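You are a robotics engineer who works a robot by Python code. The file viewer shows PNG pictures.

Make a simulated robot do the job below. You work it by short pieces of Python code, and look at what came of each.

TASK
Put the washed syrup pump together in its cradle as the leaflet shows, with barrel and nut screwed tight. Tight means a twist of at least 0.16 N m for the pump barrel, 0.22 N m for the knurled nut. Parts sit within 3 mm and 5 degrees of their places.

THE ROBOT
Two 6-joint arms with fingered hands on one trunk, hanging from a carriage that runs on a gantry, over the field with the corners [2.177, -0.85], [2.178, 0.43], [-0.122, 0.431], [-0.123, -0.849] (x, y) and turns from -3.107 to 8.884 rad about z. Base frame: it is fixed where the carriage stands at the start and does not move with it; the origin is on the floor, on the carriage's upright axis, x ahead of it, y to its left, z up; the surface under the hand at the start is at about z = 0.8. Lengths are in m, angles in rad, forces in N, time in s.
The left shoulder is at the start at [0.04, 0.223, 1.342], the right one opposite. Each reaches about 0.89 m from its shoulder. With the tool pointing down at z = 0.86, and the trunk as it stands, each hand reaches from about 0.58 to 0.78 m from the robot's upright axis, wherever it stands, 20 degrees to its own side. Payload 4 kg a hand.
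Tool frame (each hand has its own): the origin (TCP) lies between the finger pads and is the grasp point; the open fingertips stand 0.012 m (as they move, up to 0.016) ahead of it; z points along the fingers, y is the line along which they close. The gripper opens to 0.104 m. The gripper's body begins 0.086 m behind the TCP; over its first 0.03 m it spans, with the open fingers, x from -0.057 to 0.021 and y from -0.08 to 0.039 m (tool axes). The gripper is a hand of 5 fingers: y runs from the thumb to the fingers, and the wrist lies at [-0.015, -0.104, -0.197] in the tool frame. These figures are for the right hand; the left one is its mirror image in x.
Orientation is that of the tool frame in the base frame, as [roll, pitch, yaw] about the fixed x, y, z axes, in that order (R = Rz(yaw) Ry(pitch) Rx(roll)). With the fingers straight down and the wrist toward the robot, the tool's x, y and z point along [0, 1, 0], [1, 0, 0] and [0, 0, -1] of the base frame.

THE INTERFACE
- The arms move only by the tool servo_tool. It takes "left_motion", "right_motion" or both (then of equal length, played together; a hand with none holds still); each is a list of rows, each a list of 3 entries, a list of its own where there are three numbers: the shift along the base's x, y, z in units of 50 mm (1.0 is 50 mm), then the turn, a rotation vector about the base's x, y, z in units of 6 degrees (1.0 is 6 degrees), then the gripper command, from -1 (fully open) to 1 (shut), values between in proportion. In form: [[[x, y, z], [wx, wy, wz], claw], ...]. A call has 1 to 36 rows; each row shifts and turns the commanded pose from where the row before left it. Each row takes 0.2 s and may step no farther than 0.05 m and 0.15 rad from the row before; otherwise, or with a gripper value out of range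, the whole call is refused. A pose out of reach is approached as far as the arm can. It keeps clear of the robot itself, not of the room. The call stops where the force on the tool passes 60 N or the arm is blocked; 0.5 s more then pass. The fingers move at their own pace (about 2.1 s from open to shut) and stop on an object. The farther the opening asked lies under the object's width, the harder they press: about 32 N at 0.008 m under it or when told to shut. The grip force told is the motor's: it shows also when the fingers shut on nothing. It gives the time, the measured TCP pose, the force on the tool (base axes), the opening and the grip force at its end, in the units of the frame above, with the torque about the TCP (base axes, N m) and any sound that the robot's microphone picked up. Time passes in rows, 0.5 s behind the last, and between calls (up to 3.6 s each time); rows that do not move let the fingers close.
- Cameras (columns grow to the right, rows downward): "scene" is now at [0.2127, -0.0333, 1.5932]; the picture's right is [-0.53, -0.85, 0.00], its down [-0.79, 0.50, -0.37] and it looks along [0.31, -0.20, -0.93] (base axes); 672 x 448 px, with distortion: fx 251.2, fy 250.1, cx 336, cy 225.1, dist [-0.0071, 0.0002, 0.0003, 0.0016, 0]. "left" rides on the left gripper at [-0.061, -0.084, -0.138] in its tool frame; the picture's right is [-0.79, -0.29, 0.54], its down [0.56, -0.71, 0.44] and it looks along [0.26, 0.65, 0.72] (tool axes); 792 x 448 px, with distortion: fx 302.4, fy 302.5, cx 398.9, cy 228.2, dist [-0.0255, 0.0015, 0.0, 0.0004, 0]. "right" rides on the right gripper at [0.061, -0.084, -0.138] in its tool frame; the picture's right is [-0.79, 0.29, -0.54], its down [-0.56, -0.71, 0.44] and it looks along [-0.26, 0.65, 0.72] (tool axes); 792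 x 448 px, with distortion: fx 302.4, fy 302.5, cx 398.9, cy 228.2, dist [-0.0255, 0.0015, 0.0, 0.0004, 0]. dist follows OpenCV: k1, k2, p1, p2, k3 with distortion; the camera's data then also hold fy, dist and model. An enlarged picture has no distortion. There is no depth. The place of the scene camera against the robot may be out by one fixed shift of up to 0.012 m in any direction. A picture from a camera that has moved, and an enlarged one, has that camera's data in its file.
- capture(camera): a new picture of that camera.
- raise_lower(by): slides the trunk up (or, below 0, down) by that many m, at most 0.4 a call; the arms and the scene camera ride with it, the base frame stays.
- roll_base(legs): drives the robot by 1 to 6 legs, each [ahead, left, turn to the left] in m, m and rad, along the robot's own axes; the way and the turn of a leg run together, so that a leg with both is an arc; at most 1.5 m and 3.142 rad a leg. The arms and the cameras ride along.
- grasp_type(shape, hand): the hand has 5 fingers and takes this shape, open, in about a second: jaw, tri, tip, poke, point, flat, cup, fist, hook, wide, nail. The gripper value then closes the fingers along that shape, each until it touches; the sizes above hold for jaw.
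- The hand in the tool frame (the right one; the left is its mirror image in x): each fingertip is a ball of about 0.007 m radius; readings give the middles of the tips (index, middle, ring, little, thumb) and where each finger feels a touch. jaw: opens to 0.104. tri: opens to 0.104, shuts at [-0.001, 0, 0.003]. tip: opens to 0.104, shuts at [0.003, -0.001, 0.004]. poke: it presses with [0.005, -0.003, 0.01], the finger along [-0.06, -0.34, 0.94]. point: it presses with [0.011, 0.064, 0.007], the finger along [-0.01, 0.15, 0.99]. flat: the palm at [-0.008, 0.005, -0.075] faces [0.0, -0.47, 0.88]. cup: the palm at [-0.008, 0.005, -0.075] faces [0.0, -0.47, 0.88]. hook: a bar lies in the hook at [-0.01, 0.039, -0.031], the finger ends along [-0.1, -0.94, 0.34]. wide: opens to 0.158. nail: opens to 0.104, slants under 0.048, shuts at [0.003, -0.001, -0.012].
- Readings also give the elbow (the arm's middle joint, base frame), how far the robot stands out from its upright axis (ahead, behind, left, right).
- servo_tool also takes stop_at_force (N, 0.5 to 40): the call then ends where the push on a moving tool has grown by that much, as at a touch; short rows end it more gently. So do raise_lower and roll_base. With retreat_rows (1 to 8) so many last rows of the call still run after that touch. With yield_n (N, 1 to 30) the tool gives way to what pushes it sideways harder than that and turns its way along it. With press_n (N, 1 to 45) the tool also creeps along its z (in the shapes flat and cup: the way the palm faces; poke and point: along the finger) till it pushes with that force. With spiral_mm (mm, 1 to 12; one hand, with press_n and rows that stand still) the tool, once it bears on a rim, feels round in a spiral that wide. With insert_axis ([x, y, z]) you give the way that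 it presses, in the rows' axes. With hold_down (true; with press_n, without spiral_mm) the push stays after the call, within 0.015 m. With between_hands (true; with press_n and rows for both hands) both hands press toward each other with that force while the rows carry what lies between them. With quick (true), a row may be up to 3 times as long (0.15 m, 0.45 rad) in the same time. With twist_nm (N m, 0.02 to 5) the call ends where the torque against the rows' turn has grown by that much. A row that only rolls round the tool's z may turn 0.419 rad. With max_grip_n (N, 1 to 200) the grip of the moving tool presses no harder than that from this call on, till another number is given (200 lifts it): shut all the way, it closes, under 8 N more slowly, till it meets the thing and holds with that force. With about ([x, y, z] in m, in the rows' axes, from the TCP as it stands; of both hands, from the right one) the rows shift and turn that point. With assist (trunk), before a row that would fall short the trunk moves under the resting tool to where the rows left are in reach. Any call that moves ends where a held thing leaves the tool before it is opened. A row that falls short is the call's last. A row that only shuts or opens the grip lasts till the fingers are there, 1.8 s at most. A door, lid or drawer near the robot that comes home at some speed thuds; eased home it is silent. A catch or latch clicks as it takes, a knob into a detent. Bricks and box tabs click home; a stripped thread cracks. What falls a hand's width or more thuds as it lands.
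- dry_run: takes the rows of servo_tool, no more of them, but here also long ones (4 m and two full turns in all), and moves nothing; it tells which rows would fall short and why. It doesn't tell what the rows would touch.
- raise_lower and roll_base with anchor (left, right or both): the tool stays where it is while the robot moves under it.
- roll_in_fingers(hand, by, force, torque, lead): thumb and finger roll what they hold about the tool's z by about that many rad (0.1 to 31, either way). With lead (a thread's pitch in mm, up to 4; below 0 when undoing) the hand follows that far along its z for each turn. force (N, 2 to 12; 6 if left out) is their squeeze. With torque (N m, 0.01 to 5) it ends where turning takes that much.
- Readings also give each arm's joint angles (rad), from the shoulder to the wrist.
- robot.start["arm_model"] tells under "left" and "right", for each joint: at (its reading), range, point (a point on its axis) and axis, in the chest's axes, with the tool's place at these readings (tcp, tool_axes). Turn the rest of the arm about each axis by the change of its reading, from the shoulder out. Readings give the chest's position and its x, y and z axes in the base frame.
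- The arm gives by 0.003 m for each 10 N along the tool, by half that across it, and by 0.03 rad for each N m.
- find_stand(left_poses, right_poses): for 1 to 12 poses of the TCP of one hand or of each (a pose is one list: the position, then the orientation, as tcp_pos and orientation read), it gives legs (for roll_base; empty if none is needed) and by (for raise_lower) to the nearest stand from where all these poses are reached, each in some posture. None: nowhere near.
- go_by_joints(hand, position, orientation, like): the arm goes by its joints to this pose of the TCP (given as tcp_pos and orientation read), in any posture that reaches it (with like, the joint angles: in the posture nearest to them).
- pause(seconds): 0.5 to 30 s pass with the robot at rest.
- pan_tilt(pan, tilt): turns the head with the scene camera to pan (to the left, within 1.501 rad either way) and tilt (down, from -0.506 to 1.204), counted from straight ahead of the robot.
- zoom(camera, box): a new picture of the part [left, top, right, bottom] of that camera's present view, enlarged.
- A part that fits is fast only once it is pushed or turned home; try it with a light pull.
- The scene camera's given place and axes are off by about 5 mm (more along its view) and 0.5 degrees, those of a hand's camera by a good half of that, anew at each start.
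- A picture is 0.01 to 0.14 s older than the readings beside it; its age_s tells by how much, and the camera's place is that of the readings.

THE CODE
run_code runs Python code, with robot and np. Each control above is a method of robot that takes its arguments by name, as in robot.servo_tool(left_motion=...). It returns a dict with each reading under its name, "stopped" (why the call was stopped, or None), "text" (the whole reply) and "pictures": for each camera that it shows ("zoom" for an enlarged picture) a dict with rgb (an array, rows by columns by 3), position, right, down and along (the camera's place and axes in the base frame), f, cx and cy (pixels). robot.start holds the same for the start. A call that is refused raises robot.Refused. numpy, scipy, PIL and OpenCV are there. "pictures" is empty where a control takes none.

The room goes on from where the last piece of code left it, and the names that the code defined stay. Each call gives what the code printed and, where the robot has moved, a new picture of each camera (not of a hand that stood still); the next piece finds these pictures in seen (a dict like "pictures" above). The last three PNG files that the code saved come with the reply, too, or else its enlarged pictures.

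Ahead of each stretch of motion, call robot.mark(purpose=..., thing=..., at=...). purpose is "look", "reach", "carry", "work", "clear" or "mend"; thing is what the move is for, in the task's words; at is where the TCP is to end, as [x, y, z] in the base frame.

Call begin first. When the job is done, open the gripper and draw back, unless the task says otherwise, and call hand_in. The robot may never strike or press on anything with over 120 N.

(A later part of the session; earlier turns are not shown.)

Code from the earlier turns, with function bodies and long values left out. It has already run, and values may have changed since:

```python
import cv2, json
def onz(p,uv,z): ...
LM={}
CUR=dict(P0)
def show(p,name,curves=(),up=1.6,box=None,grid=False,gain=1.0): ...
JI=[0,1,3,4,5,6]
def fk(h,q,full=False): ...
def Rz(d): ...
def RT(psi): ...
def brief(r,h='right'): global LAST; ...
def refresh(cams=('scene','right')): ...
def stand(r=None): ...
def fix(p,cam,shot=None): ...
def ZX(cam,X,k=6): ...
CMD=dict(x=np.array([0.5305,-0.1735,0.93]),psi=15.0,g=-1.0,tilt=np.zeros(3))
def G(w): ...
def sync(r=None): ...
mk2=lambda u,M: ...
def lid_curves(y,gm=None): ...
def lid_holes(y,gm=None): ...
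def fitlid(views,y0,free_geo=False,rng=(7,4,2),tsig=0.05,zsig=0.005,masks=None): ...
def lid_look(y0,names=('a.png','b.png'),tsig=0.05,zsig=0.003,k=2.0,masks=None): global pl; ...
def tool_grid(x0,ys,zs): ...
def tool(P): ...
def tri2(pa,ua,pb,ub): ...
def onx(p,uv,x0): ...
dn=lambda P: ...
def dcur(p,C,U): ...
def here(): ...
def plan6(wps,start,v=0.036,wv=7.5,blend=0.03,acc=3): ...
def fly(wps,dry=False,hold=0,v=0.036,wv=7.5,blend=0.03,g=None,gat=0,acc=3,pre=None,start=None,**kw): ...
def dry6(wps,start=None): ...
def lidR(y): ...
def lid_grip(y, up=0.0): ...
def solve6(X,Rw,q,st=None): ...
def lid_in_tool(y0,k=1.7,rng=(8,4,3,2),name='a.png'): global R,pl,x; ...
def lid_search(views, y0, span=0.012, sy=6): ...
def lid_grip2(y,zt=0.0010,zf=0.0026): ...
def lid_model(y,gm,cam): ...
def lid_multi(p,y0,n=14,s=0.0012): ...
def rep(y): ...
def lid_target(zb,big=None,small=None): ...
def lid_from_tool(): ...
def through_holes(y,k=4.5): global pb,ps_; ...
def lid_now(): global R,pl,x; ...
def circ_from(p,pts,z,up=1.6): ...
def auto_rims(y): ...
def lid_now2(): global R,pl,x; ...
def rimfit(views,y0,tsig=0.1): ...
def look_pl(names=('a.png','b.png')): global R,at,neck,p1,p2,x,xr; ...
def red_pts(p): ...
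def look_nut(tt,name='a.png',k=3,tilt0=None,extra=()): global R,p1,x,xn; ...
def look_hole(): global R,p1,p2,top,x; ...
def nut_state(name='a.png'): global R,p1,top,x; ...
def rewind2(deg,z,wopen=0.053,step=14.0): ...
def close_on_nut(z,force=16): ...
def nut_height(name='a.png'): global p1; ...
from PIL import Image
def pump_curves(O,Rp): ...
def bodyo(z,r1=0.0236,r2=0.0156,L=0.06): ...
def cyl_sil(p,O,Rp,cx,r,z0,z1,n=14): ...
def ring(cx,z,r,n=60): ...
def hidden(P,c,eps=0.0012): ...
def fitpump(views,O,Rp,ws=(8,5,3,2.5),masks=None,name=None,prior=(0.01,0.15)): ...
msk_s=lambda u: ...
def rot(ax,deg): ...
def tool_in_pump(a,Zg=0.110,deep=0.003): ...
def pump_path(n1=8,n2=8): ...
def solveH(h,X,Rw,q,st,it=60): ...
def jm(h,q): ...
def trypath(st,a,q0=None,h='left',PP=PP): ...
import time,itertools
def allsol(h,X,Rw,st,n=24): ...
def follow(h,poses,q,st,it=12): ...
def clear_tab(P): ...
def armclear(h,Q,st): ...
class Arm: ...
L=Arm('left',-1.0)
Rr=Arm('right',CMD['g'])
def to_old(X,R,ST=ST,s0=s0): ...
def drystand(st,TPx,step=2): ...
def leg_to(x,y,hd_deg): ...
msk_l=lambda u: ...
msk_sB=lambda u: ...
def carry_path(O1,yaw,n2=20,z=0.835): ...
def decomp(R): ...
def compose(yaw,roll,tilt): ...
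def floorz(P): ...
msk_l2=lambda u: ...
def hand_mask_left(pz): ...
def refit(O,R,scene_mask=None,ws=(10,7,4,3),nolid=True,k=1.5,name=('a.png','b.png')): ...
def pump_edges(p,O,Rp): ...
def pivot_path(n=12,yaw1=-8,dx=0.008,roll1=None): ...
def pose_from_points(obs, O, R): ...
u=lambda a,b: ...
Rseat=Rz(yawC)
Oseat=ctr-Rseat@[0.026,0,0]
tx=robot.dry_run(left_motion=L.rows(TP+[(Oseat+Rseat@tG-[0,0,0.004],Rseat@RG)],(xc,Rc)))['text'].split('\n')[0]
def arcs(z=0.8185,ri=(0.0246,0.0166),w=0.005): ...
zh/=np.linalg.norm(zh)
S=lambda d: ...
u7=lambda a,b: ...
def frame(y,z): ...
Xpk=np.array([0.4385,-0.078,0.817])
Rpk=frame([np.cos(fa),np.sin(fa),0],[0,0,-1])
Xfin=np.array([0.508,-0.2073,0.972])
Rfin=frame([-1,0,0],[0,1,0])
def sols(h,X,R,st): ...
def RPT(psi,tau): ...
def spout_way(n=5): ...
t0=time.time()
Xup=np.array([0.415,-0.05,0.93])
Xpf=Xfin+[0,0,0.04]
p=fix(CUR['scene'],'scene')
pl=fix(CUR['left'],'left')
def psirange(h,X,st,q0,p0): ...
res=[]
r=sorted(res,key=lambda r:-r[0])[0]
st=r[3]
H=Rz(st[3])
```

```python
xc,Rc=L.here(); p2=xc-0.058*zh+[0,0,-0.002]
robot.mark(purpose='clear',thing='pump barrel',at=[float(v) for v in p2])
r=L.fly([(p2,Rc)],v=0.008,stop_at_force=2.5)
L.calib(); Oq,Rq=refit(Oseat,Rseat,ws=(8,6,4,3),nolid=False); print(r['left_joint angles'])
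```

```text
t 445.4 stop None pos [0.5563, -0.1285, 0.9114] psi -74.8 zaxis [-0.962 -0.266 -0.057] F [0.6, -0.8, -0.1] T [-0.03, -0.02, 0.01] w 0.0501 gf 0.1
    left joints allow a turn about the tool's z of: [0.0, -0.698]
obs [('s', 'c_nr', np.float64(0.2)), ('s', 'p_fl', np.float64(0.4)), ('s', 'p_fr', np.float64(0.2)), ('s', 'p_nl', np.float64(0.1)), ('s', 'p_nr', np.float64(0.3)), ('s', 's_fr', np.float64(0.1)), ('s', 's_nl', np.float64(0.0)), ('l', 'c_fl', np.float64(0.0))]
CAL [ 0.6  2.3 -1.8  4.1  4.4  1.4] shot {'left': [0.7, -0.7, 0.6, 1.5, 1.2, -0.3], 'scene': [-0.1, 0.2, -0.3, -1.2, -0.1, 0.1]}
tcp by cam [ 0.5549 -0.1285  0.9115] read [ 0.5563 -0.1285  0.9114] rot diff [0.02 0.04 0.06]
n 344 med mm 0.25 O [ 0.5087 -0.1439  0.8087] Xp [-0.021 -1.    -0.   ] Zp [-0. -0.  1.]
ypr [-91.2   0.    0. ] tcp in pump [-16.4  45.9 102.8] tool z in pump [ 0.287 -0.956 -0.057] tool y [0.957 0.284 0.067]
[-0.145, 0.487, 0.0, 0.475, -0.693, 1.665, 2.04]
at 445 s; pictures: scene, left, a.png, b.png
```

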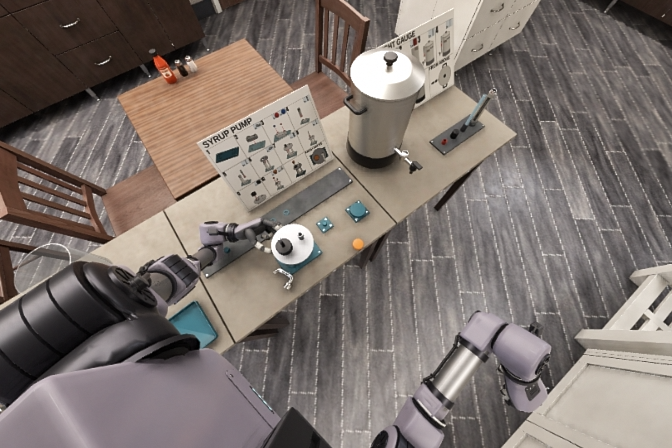

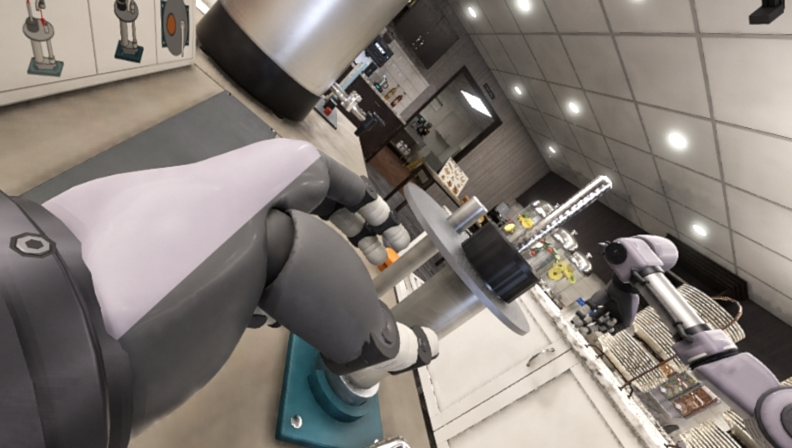

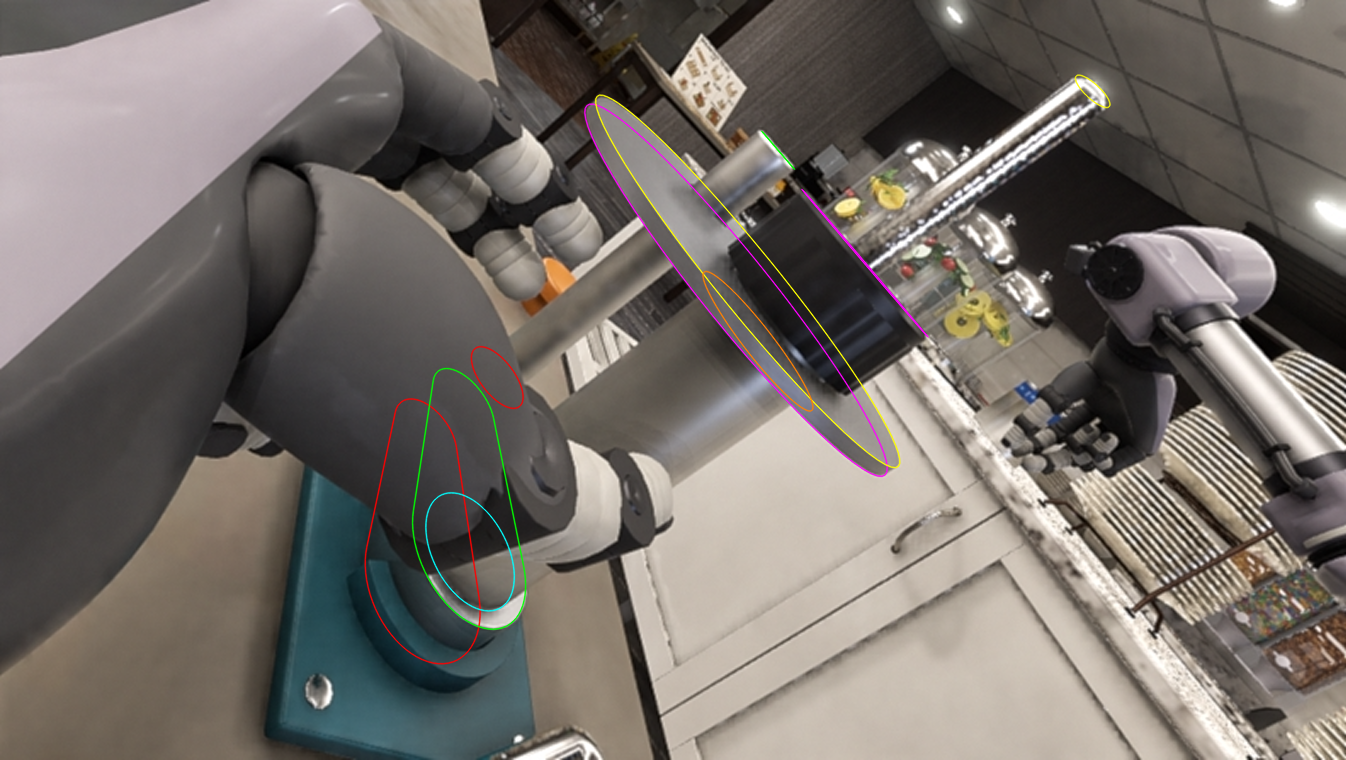

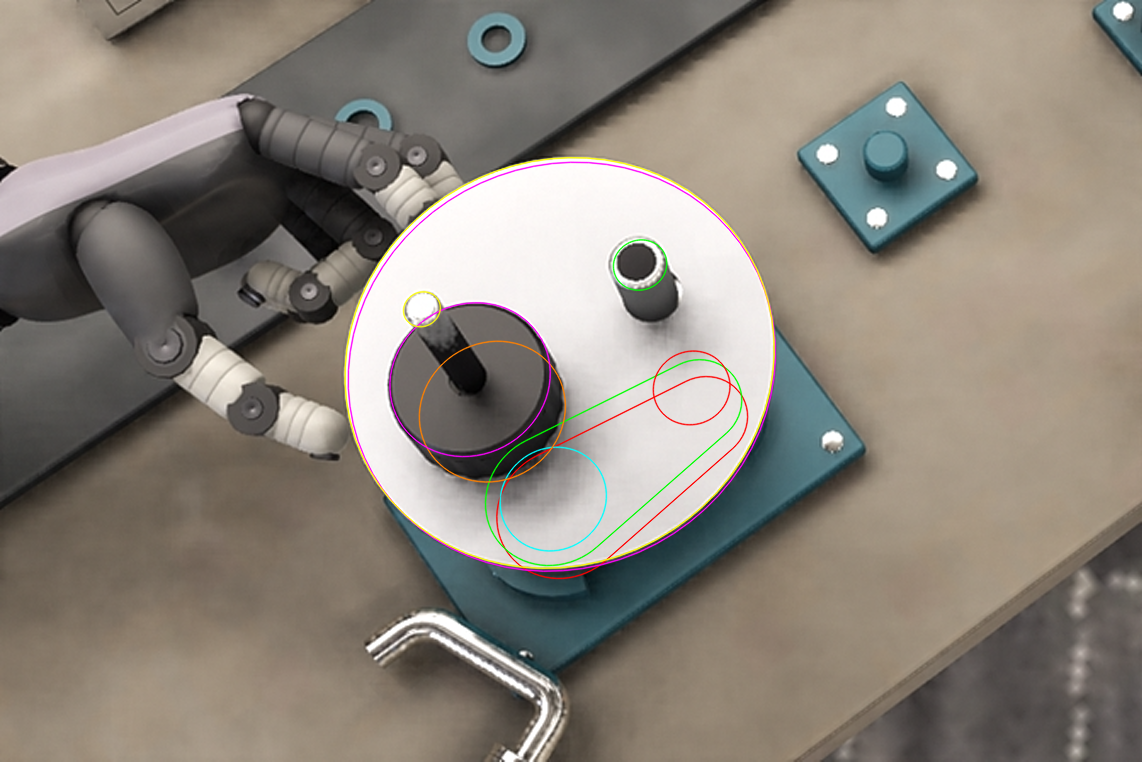

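```python
ST2=[-0.05,-0.41,1.4435,65]; s0=stand()
Xn,Rn_=to_old(np.array([0.485,-0.16,1.088]),RT(48),ST2,s0); print(Xn)
xl,Rl=L.pose(); xr,Rr_=Rr.pose()
PL,_=plan6([(np.array([0.562,-0.04,0.918]),Rl),(np.array([0.52,0.0,1.08]),Rl)],(xl,Rl),0.024,5,0.03)
PR,_=plan6([(Xn,Rn_)],(xr,Rr_),0.03,7.0,0.03); print(len(PL),len(PR))
n=max(len(PL),len(PR)); PL+= [PL[-1]]*(n-len(PL)); PR+=[PR[-1]]*(n-len(PR))
rl=L.rows(PL,(xl,Rl)); rr=Rr.rows(PR,(xr,Rr_),[G(0.052)]*n)
tx=robot.dry_run(left_motion=rl,right_motion=rr)['text']; print(tx[:400]); assert tx.startswith('every')
robot.mark(purpose='clear',thing='pump barrel',at=[0.52,0.0,1.08])
r=robot.servo_tool(left_motion=rl,right_motion=rr); brief(r,'left'); brief(r,'right'); Rr.g=G(0.052); CMD['g']=Rr.g; print(r['right_joint angles'],r['left_elbow'],r['stands out'])
```

```text
[-0.1244 -0.4753  1.0881]
14 16
left hand would fall short: row 13, 14 (row 13: joint 1 at its end (1 is at the shoulder); short by 0.004 m and 0.0 rad; the last pose is in reach with the trunk moved by -0.75 m; with assist the robot looks for a place from which the rows are in reach)
left fingertips at the last pose, as now bent (base frame): [[0.522, -0.032, 1.091], [0.523, -0.033, 1.073], [0.571, 0.02, 1.057], [0.578, 0.024, 
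Traceback (most recent call last):
  File "code208", line 8, in <module>
    tx=robot.dry_run(left_motion=rl,right_motion=rr)['text']; print(tx[:400]); assert tx.startswith('every')
                                                                                      ~~~~~~~~~~~~~^^^^^^^^^
AssertionError
at 445 s; pictures: scene
```

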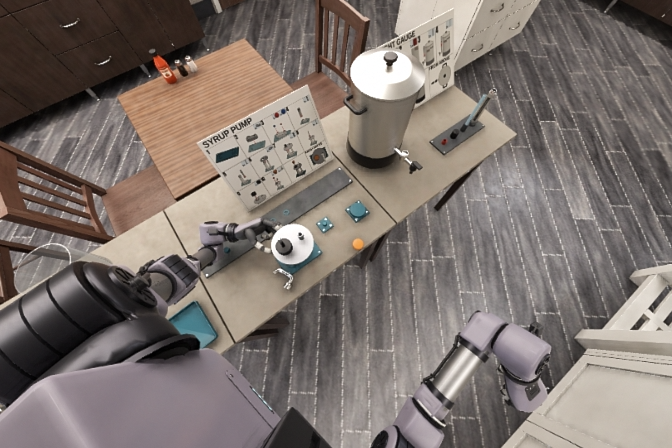

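```python
PL,_=plan6([(np.array([0.565,-0.04,0.918]),Rl),(np.array([0.57,-0.025,1.055]),rot([0,1,0],-15)@Rl)],(xl,Rl),0.022,5,0.03)
n=max(len(PL),len(PR)); PL+= [PL[-1]]*(n-len(PL)); PR+=[PR[-1]]*(n-len(PR))
rl=L.rows(PL,(xl,Rl)); rr=Rr.rows(PR,(xr,Rr_),[G(0.052)]*n)
tx=robot.dry_run(left_motion=rl,right_motion=rr)['text']; print(tx[:600]); assert tx.startswith('every')
robot.mark(purpose='clear',thing='pump barrel',at=[0.57,-0.025,1.055])
r=robot.servo_tool(left_motion=rl,right_motion=rr); brief(r,'left'); brief(r,'right'); Rr.g=G(0.052); CMD['g']=Rr.g; print(r['right_joint angles'],r['left_elbow'],r['stands out'])
```

```text
left hand would fall short: row 12, 13 (row 12: joint 1 at its end (1 is at the shoulder); short by 0.003 m and 0.0 rad; the last pose is in reach with the trunk moved by -0.7 m; with assist the robot looks for a place from which the rows are in reach)
left fingertips at the last pose, as now bent (base frame): [[0.57, -0.056, 1.066], [0.576, -0.057, 1.049], [0.626, -0.005, 1.047], [0.637, -0.001, 1.033], [0.558, 0.007, 1.05]]
right fingertips at the last pose, as now bent (base frame): [[-0.12, -0.493, 1.084], [-0.137, -0.491, 1.084], [-0.151, -0.468, 1.143], [-0.166, -0.463, 1.15], [-0.124, 
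Traceback (most recent call last):
  File "code209", line 4, in <module>
    tx=robot.dry_run(left_motion=rl,right_motion=rr)['text']; print(tx[:600]); assert tx.startswith('every')
                                                                                      ~~~~~~~~~~~~~^^^^^^^^^
AssertionError
at 445 s; pictures: scene
```

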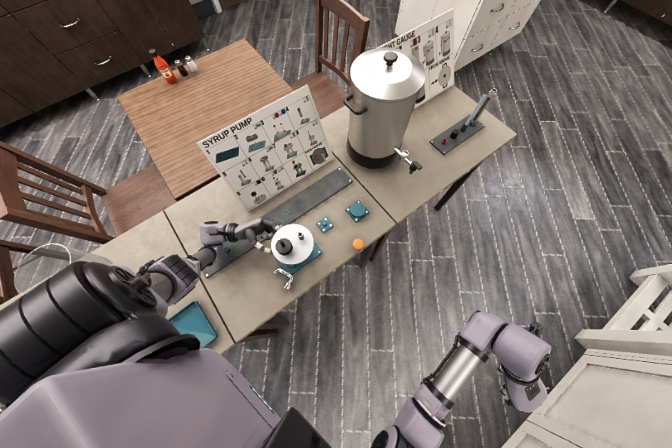

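```python
qn=np.array(LAST['left_joint angles']); st=stand(); best=None
for z in(1.05,1.03,1.01):
  for yw in(0,-10,-20):
    for pt in(0,-20):
      for y in(-0.04,-0.07):
        Rl2=Rz(yw)@rot([0,1,0],pt)@Rl; W=[(np.array([0.565,-0.04,0.918]),Rl),(np.array([0.565,-0.04,0.975]),Rl),(np.array([0.57,y,z]),Rl2)]
        P,_=plan6(W,(xl,Rl),0.022,5,0.03); Q=follow('left',P,qn,st,25)
        if len(Q)==len(P)+1:
            m=min(jm('left',q) for q in Q); print(z,yw,pt,y,round(m,2),Q[-1][JI].round(2))
```

```text
1.05 0 0 -0.04 0.25 [-0.9   0.85  1.37 -0.14  1.35  2.  ]
1.05 0 0 -0.07 0.27 [-0.82  0.83  1.37 -0.18  1.3   2.07]
1.05 -10 0 -0.04 0.27 [-0.77  0.85  1.25 -0.32  1.5   2.11]
1.05 -10 0 -0.07 0.27 [-0.68  0.83  1.25 -0.36  1.47  2.18]
1.05 -10 -20 -0.04 0.0 [-1.15  1.16  1.56  0.02  1.16  1.59]
1.05 -10 -20 -0.07 0.14 [-1.01  1.1   1.54 -0.1   1.13  1.73]
1.05 -20 0 -0.04 0.27 [-0.62  0.84  1.14 -0.5   1.66  2.19]
1.05 -20 0 -0.07 0.27 [-0.53  0.82  1.13 -0.55  1.64  2.26]
1.05 -20 -20 -0.04 0.21 [-0.94  1.09  1.43 -0.28  1.31  1.79]
1.05 -20 -20 -0.07 0.27 [-0.81  1.04  1.4  -0.38  1.31  1.91]
1.03 0 0 -0.04 0.27 [-0.81  0.78  1.27 -0.23  1.4   2.04]
1.03 0 0 -0.07 0.27 [-0.73  0.77  1.27 -0.26  1.36  2.1 ]
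1.03 0 -20 -0.04 0.03 [-1.12  1.02  1.57  0.05  1.07  1.58]
1.03 0 -20 -0.07 0.13 [-1.02  1.    1.57 -0.02  1.03  1.67]
1.03 -10 0 -0.04 0.27 [-0.68  0.79  1.15 -0.4   1.55  2.13]
1.03 -10 0 -0.07 0.27 [-0.6   0.77  1.14 -0.44  1.52  2.19]
1.03 -10 -20 -0.04 0.18 [-0.98  1.01  1.44 -0.2   1.21  1.74]
1.03 -10 -20 -0.07 0.26 [-0.87  0.98  1.43 -0.27  1.19  1.84]
1.03 -20 0 -0.04 0.27 [-0.54  0.78  1.04 -0.58  1.71  2.19]
1.03 -20 0 -0.07 0.27 [-0.46  0.76  1.02 -0.62  1.7   2.25]
1.03 -20 -20 -0.04 0.26 [-0.81  0.98  1.33 -0.42  1.37  1.86]
1.03 -20 -20 -0.07 0.26 [-0.7   0.95  1.31 -0.5   1.37  1.96]
1.01 0 0 -0.04 0.27 [-0.72  0.72  1.16 -0.3   1.45  2.06]
1.01 0 0 -0.07 0.27 [-0.65  0.71  1.16 -0.34  1.41  2.11]
1.01 0 -20 -0.04 0.16 [-0.99  0.91  1.46 -0.12  1.11  1.69]
1.01 0 -20 -0.07 0.25 [-0.91  0.89  1.46 -0.18  1.07  1.77]
1.01 -10 0 -0.04 0.27 [-0.6   0.73  1.04 -0.48  1.61  2.13]
1.01 -10 0 -0.07 0.27 [-0.52  0.72  1.03 -0.51  1.58  2.18]
1.01 -10 -20 -0.04 0.27 [-0.86  0.91  1.34 -0.33  1.26  1.81]
1.01 -10 -20 -0.07 0.27 [-0.77  0.89  1.33 -0.39  1.24  1.89]
1.01 -20 0 -0.04 0.23 [-0.46  0.73  0.92 -0.66  1.77  2.17]
1.01 -20 0 -0.07 0.25 [-0.38  0.72  0.91 -0.69  1.76  2.22]
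1.01 -20 -20 -0.04 0.26 [-0.72  0.9   1.23 -0.53  1.43  1.89]
1.01 -20 -20 -0.07 0.26 [-0.62  0.87  1.21 -0.59  1.43  1.97]
at 445 s; pictures: none, as the robot has not moved
```

```python
PL,_=plan6([(np.array([0.565,-0.04,0.918]),Rl),(np.array([0.57,-0.04,1.05]),Rl)],(xl,Rl),0.021,5,0.03)
n=max(len(PL),len(PR)); PL+= [PL[-1]]*(n-len(PL)); PR+=[PR[-1]]*(n-len(PR))
rl=L.rows(PL,(xl,Rl)); rr=Rr.rows(PR,(xr,Rr_),[G(0.052)]*n)
tx=robot.dry_run(left_motion=rl,right_motion=rr)['text']; print(tx[:100]); assert tx.startswith('every')
robot.mark(purpose='clear',thing='pump barrel',at=[0.57,-0.04,1.05])
r=robot.servo_tool(left_motion=rl,right_motion=rr); brief(r,'left'); brief(r,'right'); Rr.g=G(0.052); CMD['g']=Rr.g; print(r['right_joint angles'],r['left_elbow'],r['stands out'])
def legs_via(pts):
    x0_,y0_,h0=LAST['robot x, y, heading']; out=[]; track=[]
    for x,y,hd in pts:
        th=np.radians(hd)-h0; M=np.array([[np.cos(h0),np.sin(h0)],[-np.sin(h0),np.cos(h0)]]); d=M@[x-x0_,y-y0_]
        V=lambda t:np.array([[np.sin(t),-(1-np.cos(t))],[1-np.cos(t),np.sin(t)]])/th
        v=np.linalg.solve(V(th),d); out.append([float(v[0]),float(v[1]),float(th)])
        for s in np.linspace(0.1,1,10): track.append([*(np.array([x0_,y0_])+M.T@V(th*s)@v),np.degrees(h0+th*s)])
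        x0_,y0_,h0=x,y,np.radians(hd)
    return out,np.array(track)
LG2,tr=legs_via([(0.03,-0.12,8),(-0.049,-0.409,65)]); s0=stand()
xl2,Rl2=L.pose(); xr2,Rr2=Rr.pose(); wl=xl2+Rl2@[0.015,-0.104,-0.197]
for b in tr[1::2]:
    f=lambda X:(np.array([b[0],b[1],0])+Rz(b[2]-s0[3])@(np.array(X)-[s0[0],s0[1],0])).round(2)
    print(b.round(2),'Ltcp',f(xl2),'Lwrist',f(wl),'Lelbow',f(r['left_elbow']),'Rtcp',f(xr2))
```

```text
every row is in reach
left fingertips at the last pose, as now bent (base frame): [[0.572, -0.071, 1
t 449.0 stop None pos [0.5693, -0.0398, 1.0517] psi -74.8 zaxis [-0.962 -0.266 -0.058] F [0.4, 0.8, 0.2] T [0.02, 0.0, -0.04] w 0.0501 gf 0.0
    left joints allow a turn about the tool's z of: [0.873, -0.349] | right joints allow a turn about the tool's z of: [1.222, -1.92]
t 449.0 stop None pos [-0.1258, -0.4763, 1.0877] psi -94.9 zaxis [ 0.     0.002 -1.   ] F [-0.1, 0.0, -0.1] T [0.0, 0.01, -0.02] w 0.0503 gf 0.1
    left joints allow a turn about the tool's z of: [0.873, -0.349] | right joints allow a turn about the tool's z of: [1.222, -1.92]
[0.007, 0.428, 0.0, 2.171, 0.173, -1.557, 0.485] [0.5957, 0.2619, 1.2798] [0.517, 0.202, 0.641, 0.446]
[  0.11   0.03 -60.51] Ltcp [0.53 0.07 1.05] Lwrist [0.65 0.27 1.04] Lelbow [0.47 0.37 1.28] Rtcp [ 0.   -0.55  1.09]
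[  0.07   0.   -43.38] Ltcp [0.47 0.17 1.05] Lwrist [0.52 0.39 1.04] Lelbow [0.32 0.43 1.28] Rtcp [ 0.14 -0.58  1.09]
[  0.05  -0.03 -26.25] Ltcp [0.38 0.24 1.05] Lwrist [0.36 0.46 1.04] Lelbow [0.16 0.45 1.28] Rtcp [ 0.28 -0.57  1.09]
[ 0.03 -0.07 -9.13] Ltcp [0.27 0.28 1.05] Lwrist [0.18 0.49 1.04] Lelbow [-0.01  0.42  1.28] Rtcp [ 0.42 -0.52  1.09]
[ 0.03 -0.12  8.  ] Ltcp [0.15 0.29 1.05] Lwrist [0.01 0.47 1.04] Lelbow [-0.15  0.34  1.28] Rtcp [ 0.53 -0.43  1.09]
[-0.01 -0.17 19.4 ] Ltcp [0.03 0.26 1.05] Lwrist [-0.14  0.4   1.04] Lelbow [-0.28  0.25  1.28] Rtcp [ 0.55 -0.38  1.09]
[-0.04 -0.22 30.8 ] Ltcp [-0.09  0.2   1.05] Lwrist [-0.28  0.31  1.04] Lelbow [-0.38  0.13  1.28] Rtcp [ 0.55 -0.32  1.09]
[-0.05 -0.28 42.2 ] Ltcp [-0.19  0.12  1.05] Lwrist [-0.4   0.19  1.04] Lelbow [-0.46 -0.01  1.28] Rtcp [ 0.54 -0.26  1.09]
[-0.06 -0.35 53.6 ] Ltcp [-0.27  0.03  1.05] Lwrist [-0.49  0.05  1.04] Lelbow [-0.51 -0.15  1.28] Rtcp [ 0.52 -0.21  1.09]
[-0.05 -0.41 65.  ] Ltcp [-0.33 -0.09  1.05] Lwrist [-0.55 -0.11  1.04] Lelbow [-0.53 -0.31  1.28] Rtcp [ 0.49 -0.16  1.09]
at 449 s; pictures: scene, right, left
```

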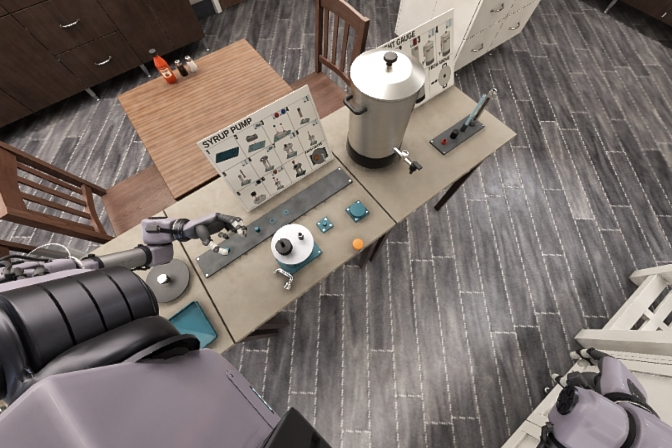

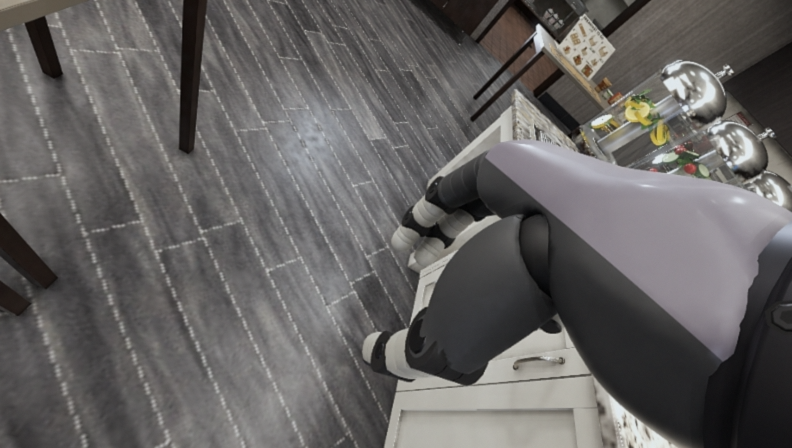

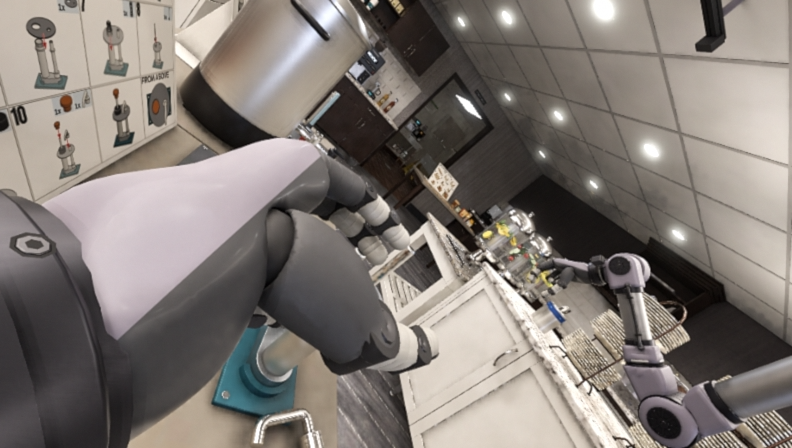

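```python
robot.mark(purpose='reach',thing='knurled nut',at=[0.508,-0.144,0.968])
r=robot.roll_base(legs=LG2); brief(r,'right'); print(r['robot x, y, heading'],r['chest position'],r['left_tcp_pos'])
r=brief(robot.pan_tilt(pan=-0.72,tilt=1.19)); sync(r); CMD['psi']=48
Rr.calib()
```

```text
t 455.6 stop None pos [0.4846, -0.1799, 1.088] psi 46.5 zaxis [-0.    -0.002 -1.   ] F [0.1, 0.8, 0.0] T [0.01, 0.01, -0.01] w 0.0503 gf 0.1
    cut short: leg 1
[-0.0543, -0.4165, 1.114] [-0.0555, -0.4186, 1.4429] [-0.3304, -0.0891, 1.0513]
t 457.6 stop None pos [0.4844, -0.1801, 1.0879] psi 46.5 zaxis [ 0.002  0.    -1.   ] F [0.0, -0.7, 0.2] T [-0.01, 0.03, 0.02] w 0.0503 gf 0.0
obs [('r', 'c_nr', np.float64(0.0)), ('r', 'p_fl', np.float64(0.0)), ('r', 's_fl', np.float64(0.0)), ('r', 's_nl', np.float64(0.1))]
CAL [-3.   1.2  1.1  1.4 -0.9  0.4] shot {'right': [-0.1, -0.2, -0.5, -0.7, 0.2, 1.7]}
tcp by cam [ 0.4857 -0.1804  1.0876] read [ 0.4844 -0.1801  1.0879] rot diff [-0.01  0.16 -0.  ]
at 458 s; pictures: scene, right, left, 3049_zoom.png, 3050_zoom.png, 3051_zoom.png
```

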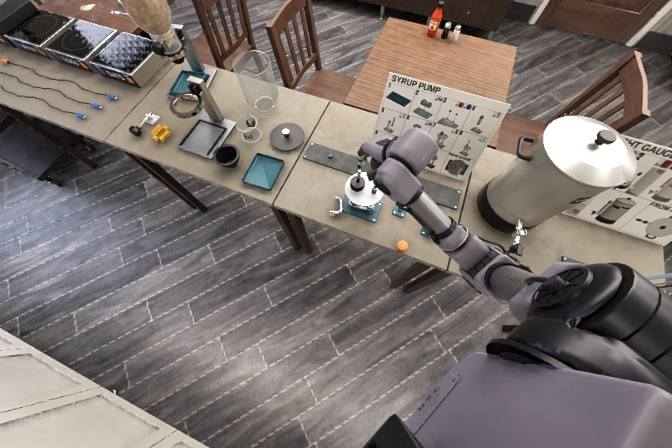

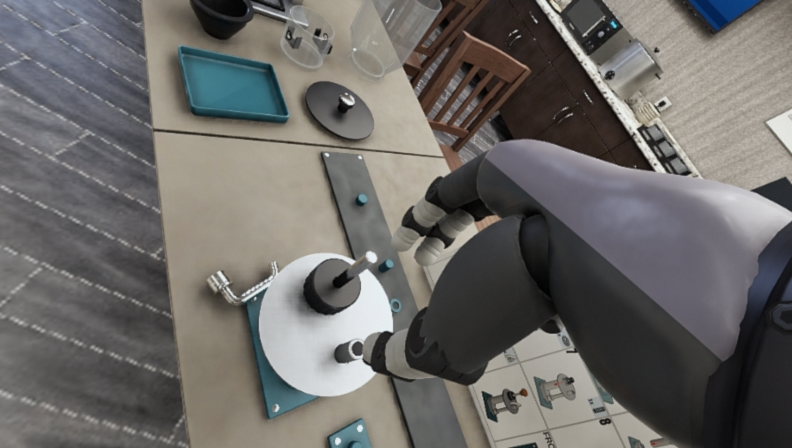

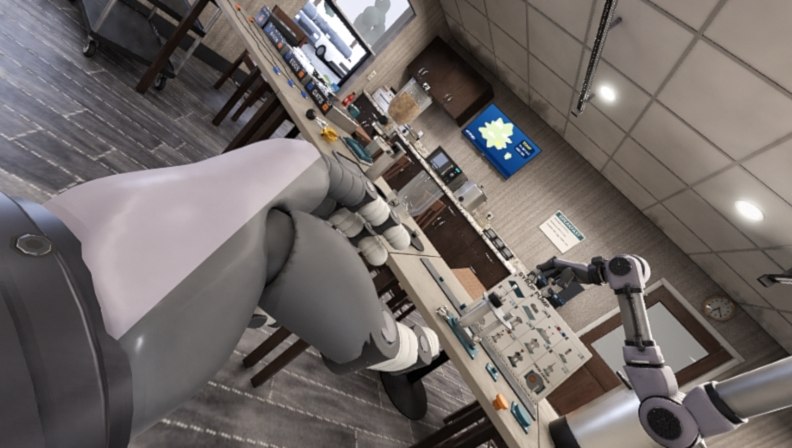

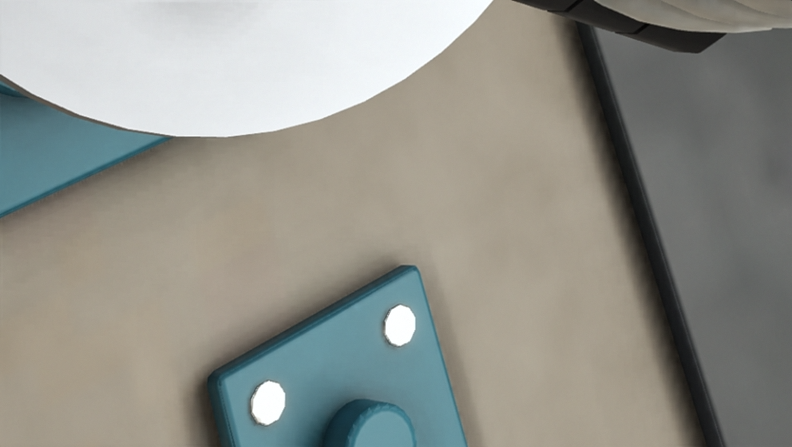

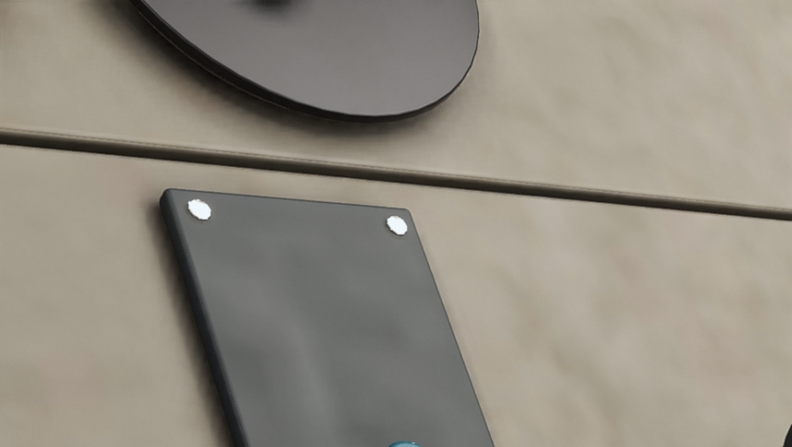

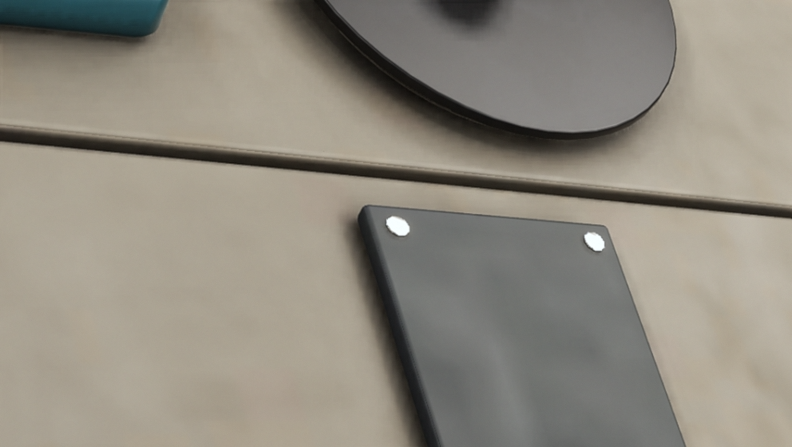

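```python
refresh(('left',))
Os=np.array([0.5087,-0.1439,0.8095]); rA=ZX('right',Os+Rseat@[0.026,0,0.15],2.8); sC=ZX('scene',Os+Rseat@[0.026,0,0.1],8); lC=ZX('left',Os+Rseat@[0.026,0,0.115],4.5)
show(rA,'a.png',pump_curves(Os,Rseat),up=1.7); show(sC,'b.png',pump_curves(Os,Rseat)+[LM[k] for k in('c_nr','c_nl','c_fr')],up=1.7); show(lC,'c.png',pump_curves(Os,Rseat)+[LM[k] for k in('c_nr','c_nl','c_fr')],up=1.7)
```

```text
at 458 s; pictures: a.png, b.png, c.png
```

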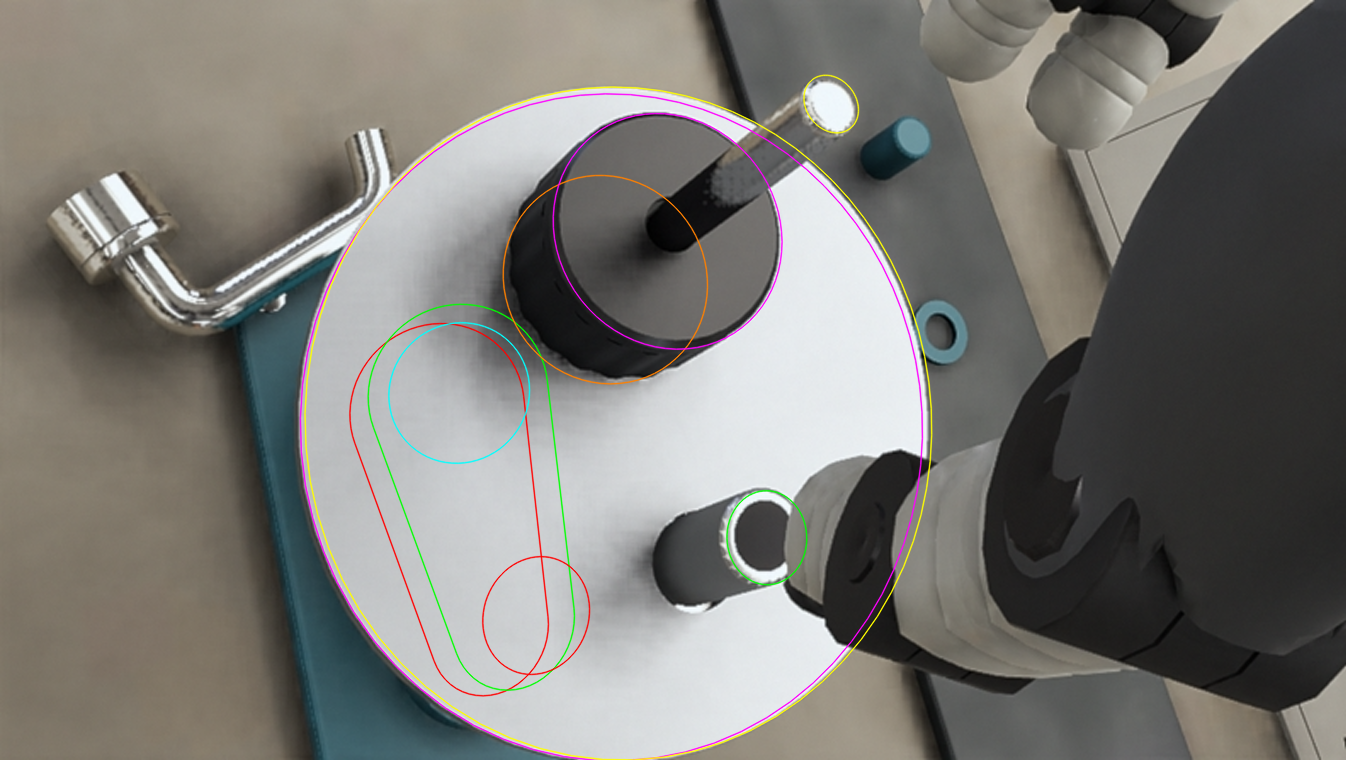

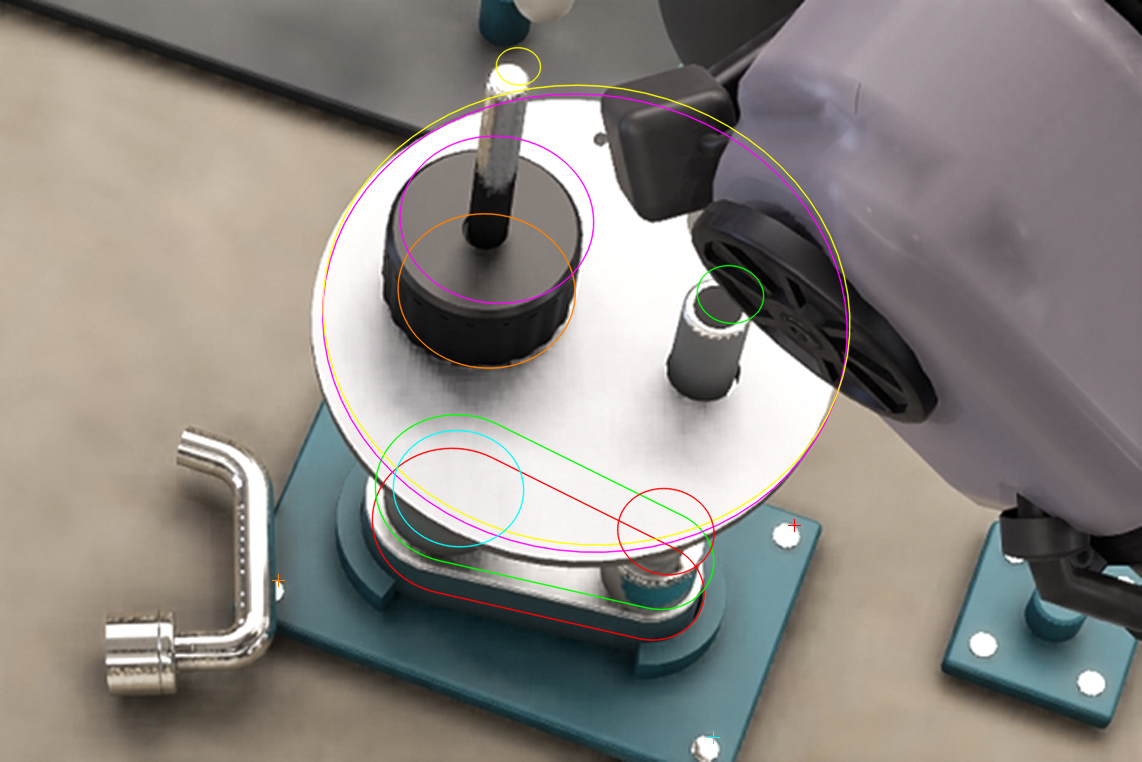

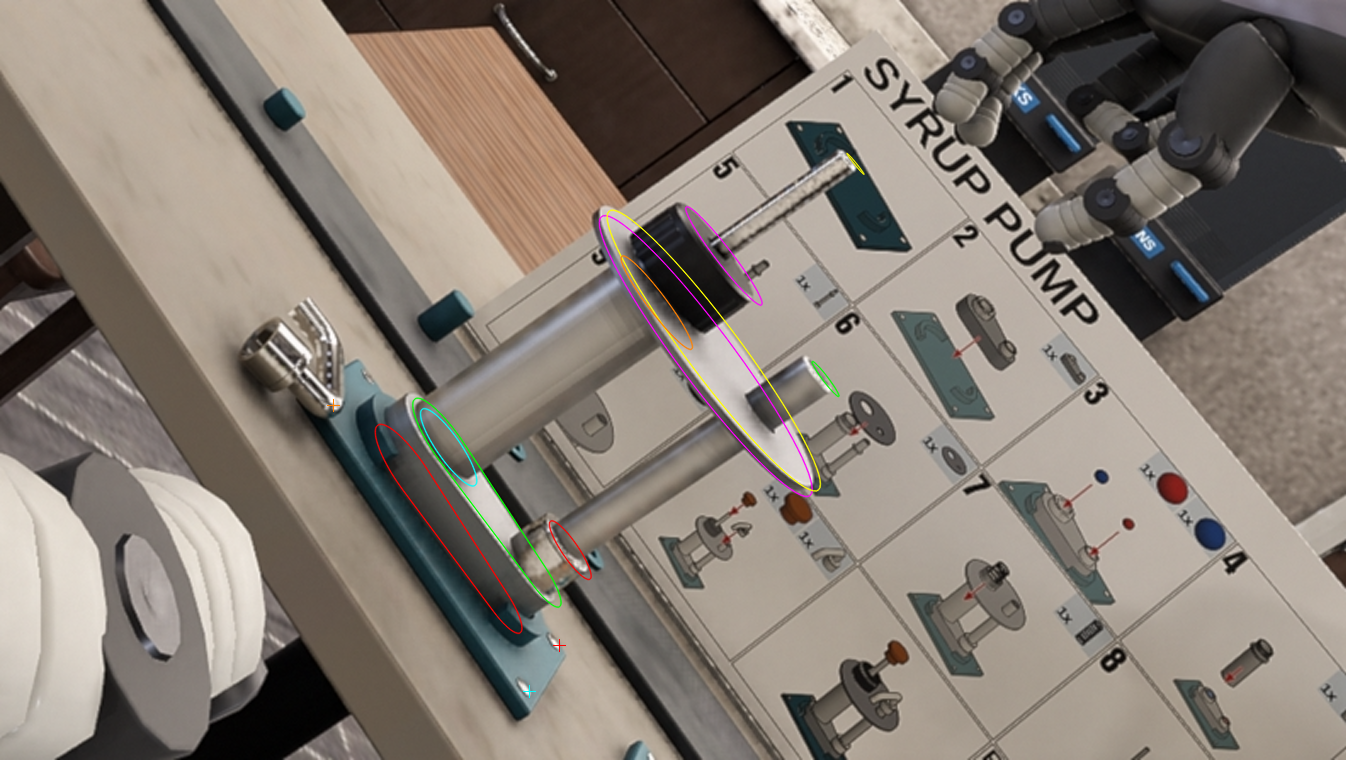

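```python
pics={}
for k,v in list(globals().items()):
    if isinstance(v,dict) and 'rgb' in v and 'position' in v: pics[k]=v
    elif isinstance(v,(list,tuple)) and 0<len(v)<12:
        for i,u in enumerate(v):
            if isinstance(u,dict) and 'rgb' in u and 'position' in u: pics['%s[%d]'%(k,i)]=u
    elif isinstance(v,dict) and 0<len(v)<30 and k not in('pics',):
        for i,u in v.items():
            if isinstance(u,dict) and 'rgb' in u and 'position' in u: pics['%s[%s]'%(k,i)]=u
seenid=set(); ims=[]; names=[]
for k,v in pics.items():
    if id(v['rgb']) in seenid: continue
    seenid.add(id(v['rgb'])); im=cv2.resize(np.asarray(v['rgb']),(220,130),interpolation=cv2.INTER_AREA).copy(); cv2.putText(im,k,(3,14),cv2.FONT_HERSHEY_SIMPLEX,0.5,(255,255,0),1); ims.append(im); names.append(k)
print(len(ims))
for j,nm in enumerate(('a.png','b.png','c.png')):
    sub=ims[j*49:(j+1)*49]
    if sub:
        sub+= [np.zeros_like(sub[0])]*(-len(sub)%7); Image.fromarray(np.vstack([np.hstack(sub[i:i+7]) for i in range(0,len(sub),7)])).save(nm)
import glob,os; print(len(glob.glob('*.png')),sorted(glob.glob('*.png'))[:10],os.getcwd())
```

```text
74
6 ['a.png', 'b.png', 'c.png', 'leaf.png', 'leafr.png', 'parts.png'] /workdir/runs/start0
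at 458 s; pictures: a.png, b.png
```

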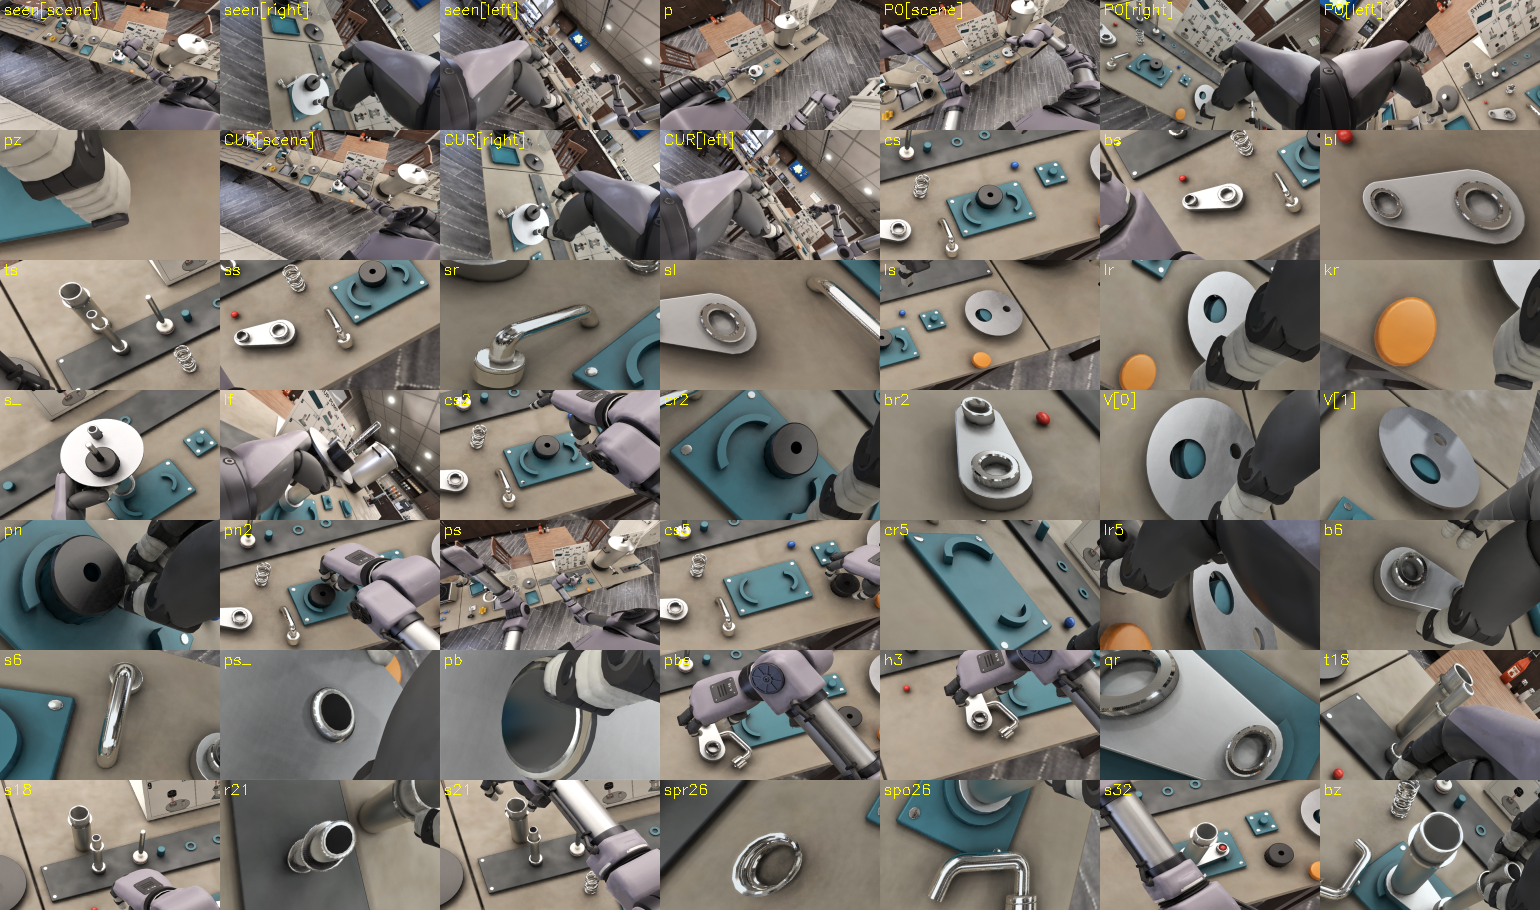

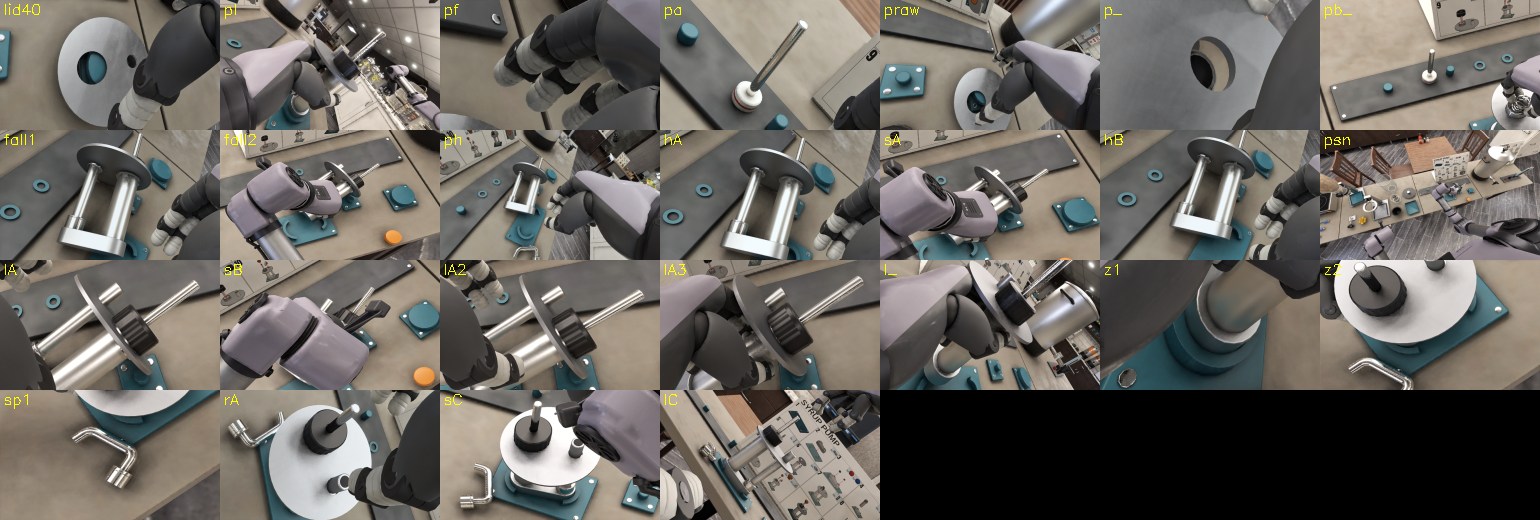

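```python
def big(k,w=760): 
    im=np.asarray(pics[k]['rgb']); return cv2.resize(im,(w,int(w*448/792)),interpolation=cv2.INTER_CUBIC)
Image.fromarray(np.vstack([np.hstack([big('bl'),big('br2')]),np.hstack([big('qr'),big('s32')])])).save('a.png')
Image.fromarray(np.vstack([np.hstack([big('r21'),big('bz')]),np.hstack([big('spr26'),big('pb_')])])).save('b.png')
lz=robot.zoom(camera='scene',box=[375,72,515,182])['pictures']['zoom']
im=Image.open('leaf.png'); print(im.size); im.save('c.png')
```

```text
(672, 448)
at 458 s; pictures: a.png, b.png, c.png
```

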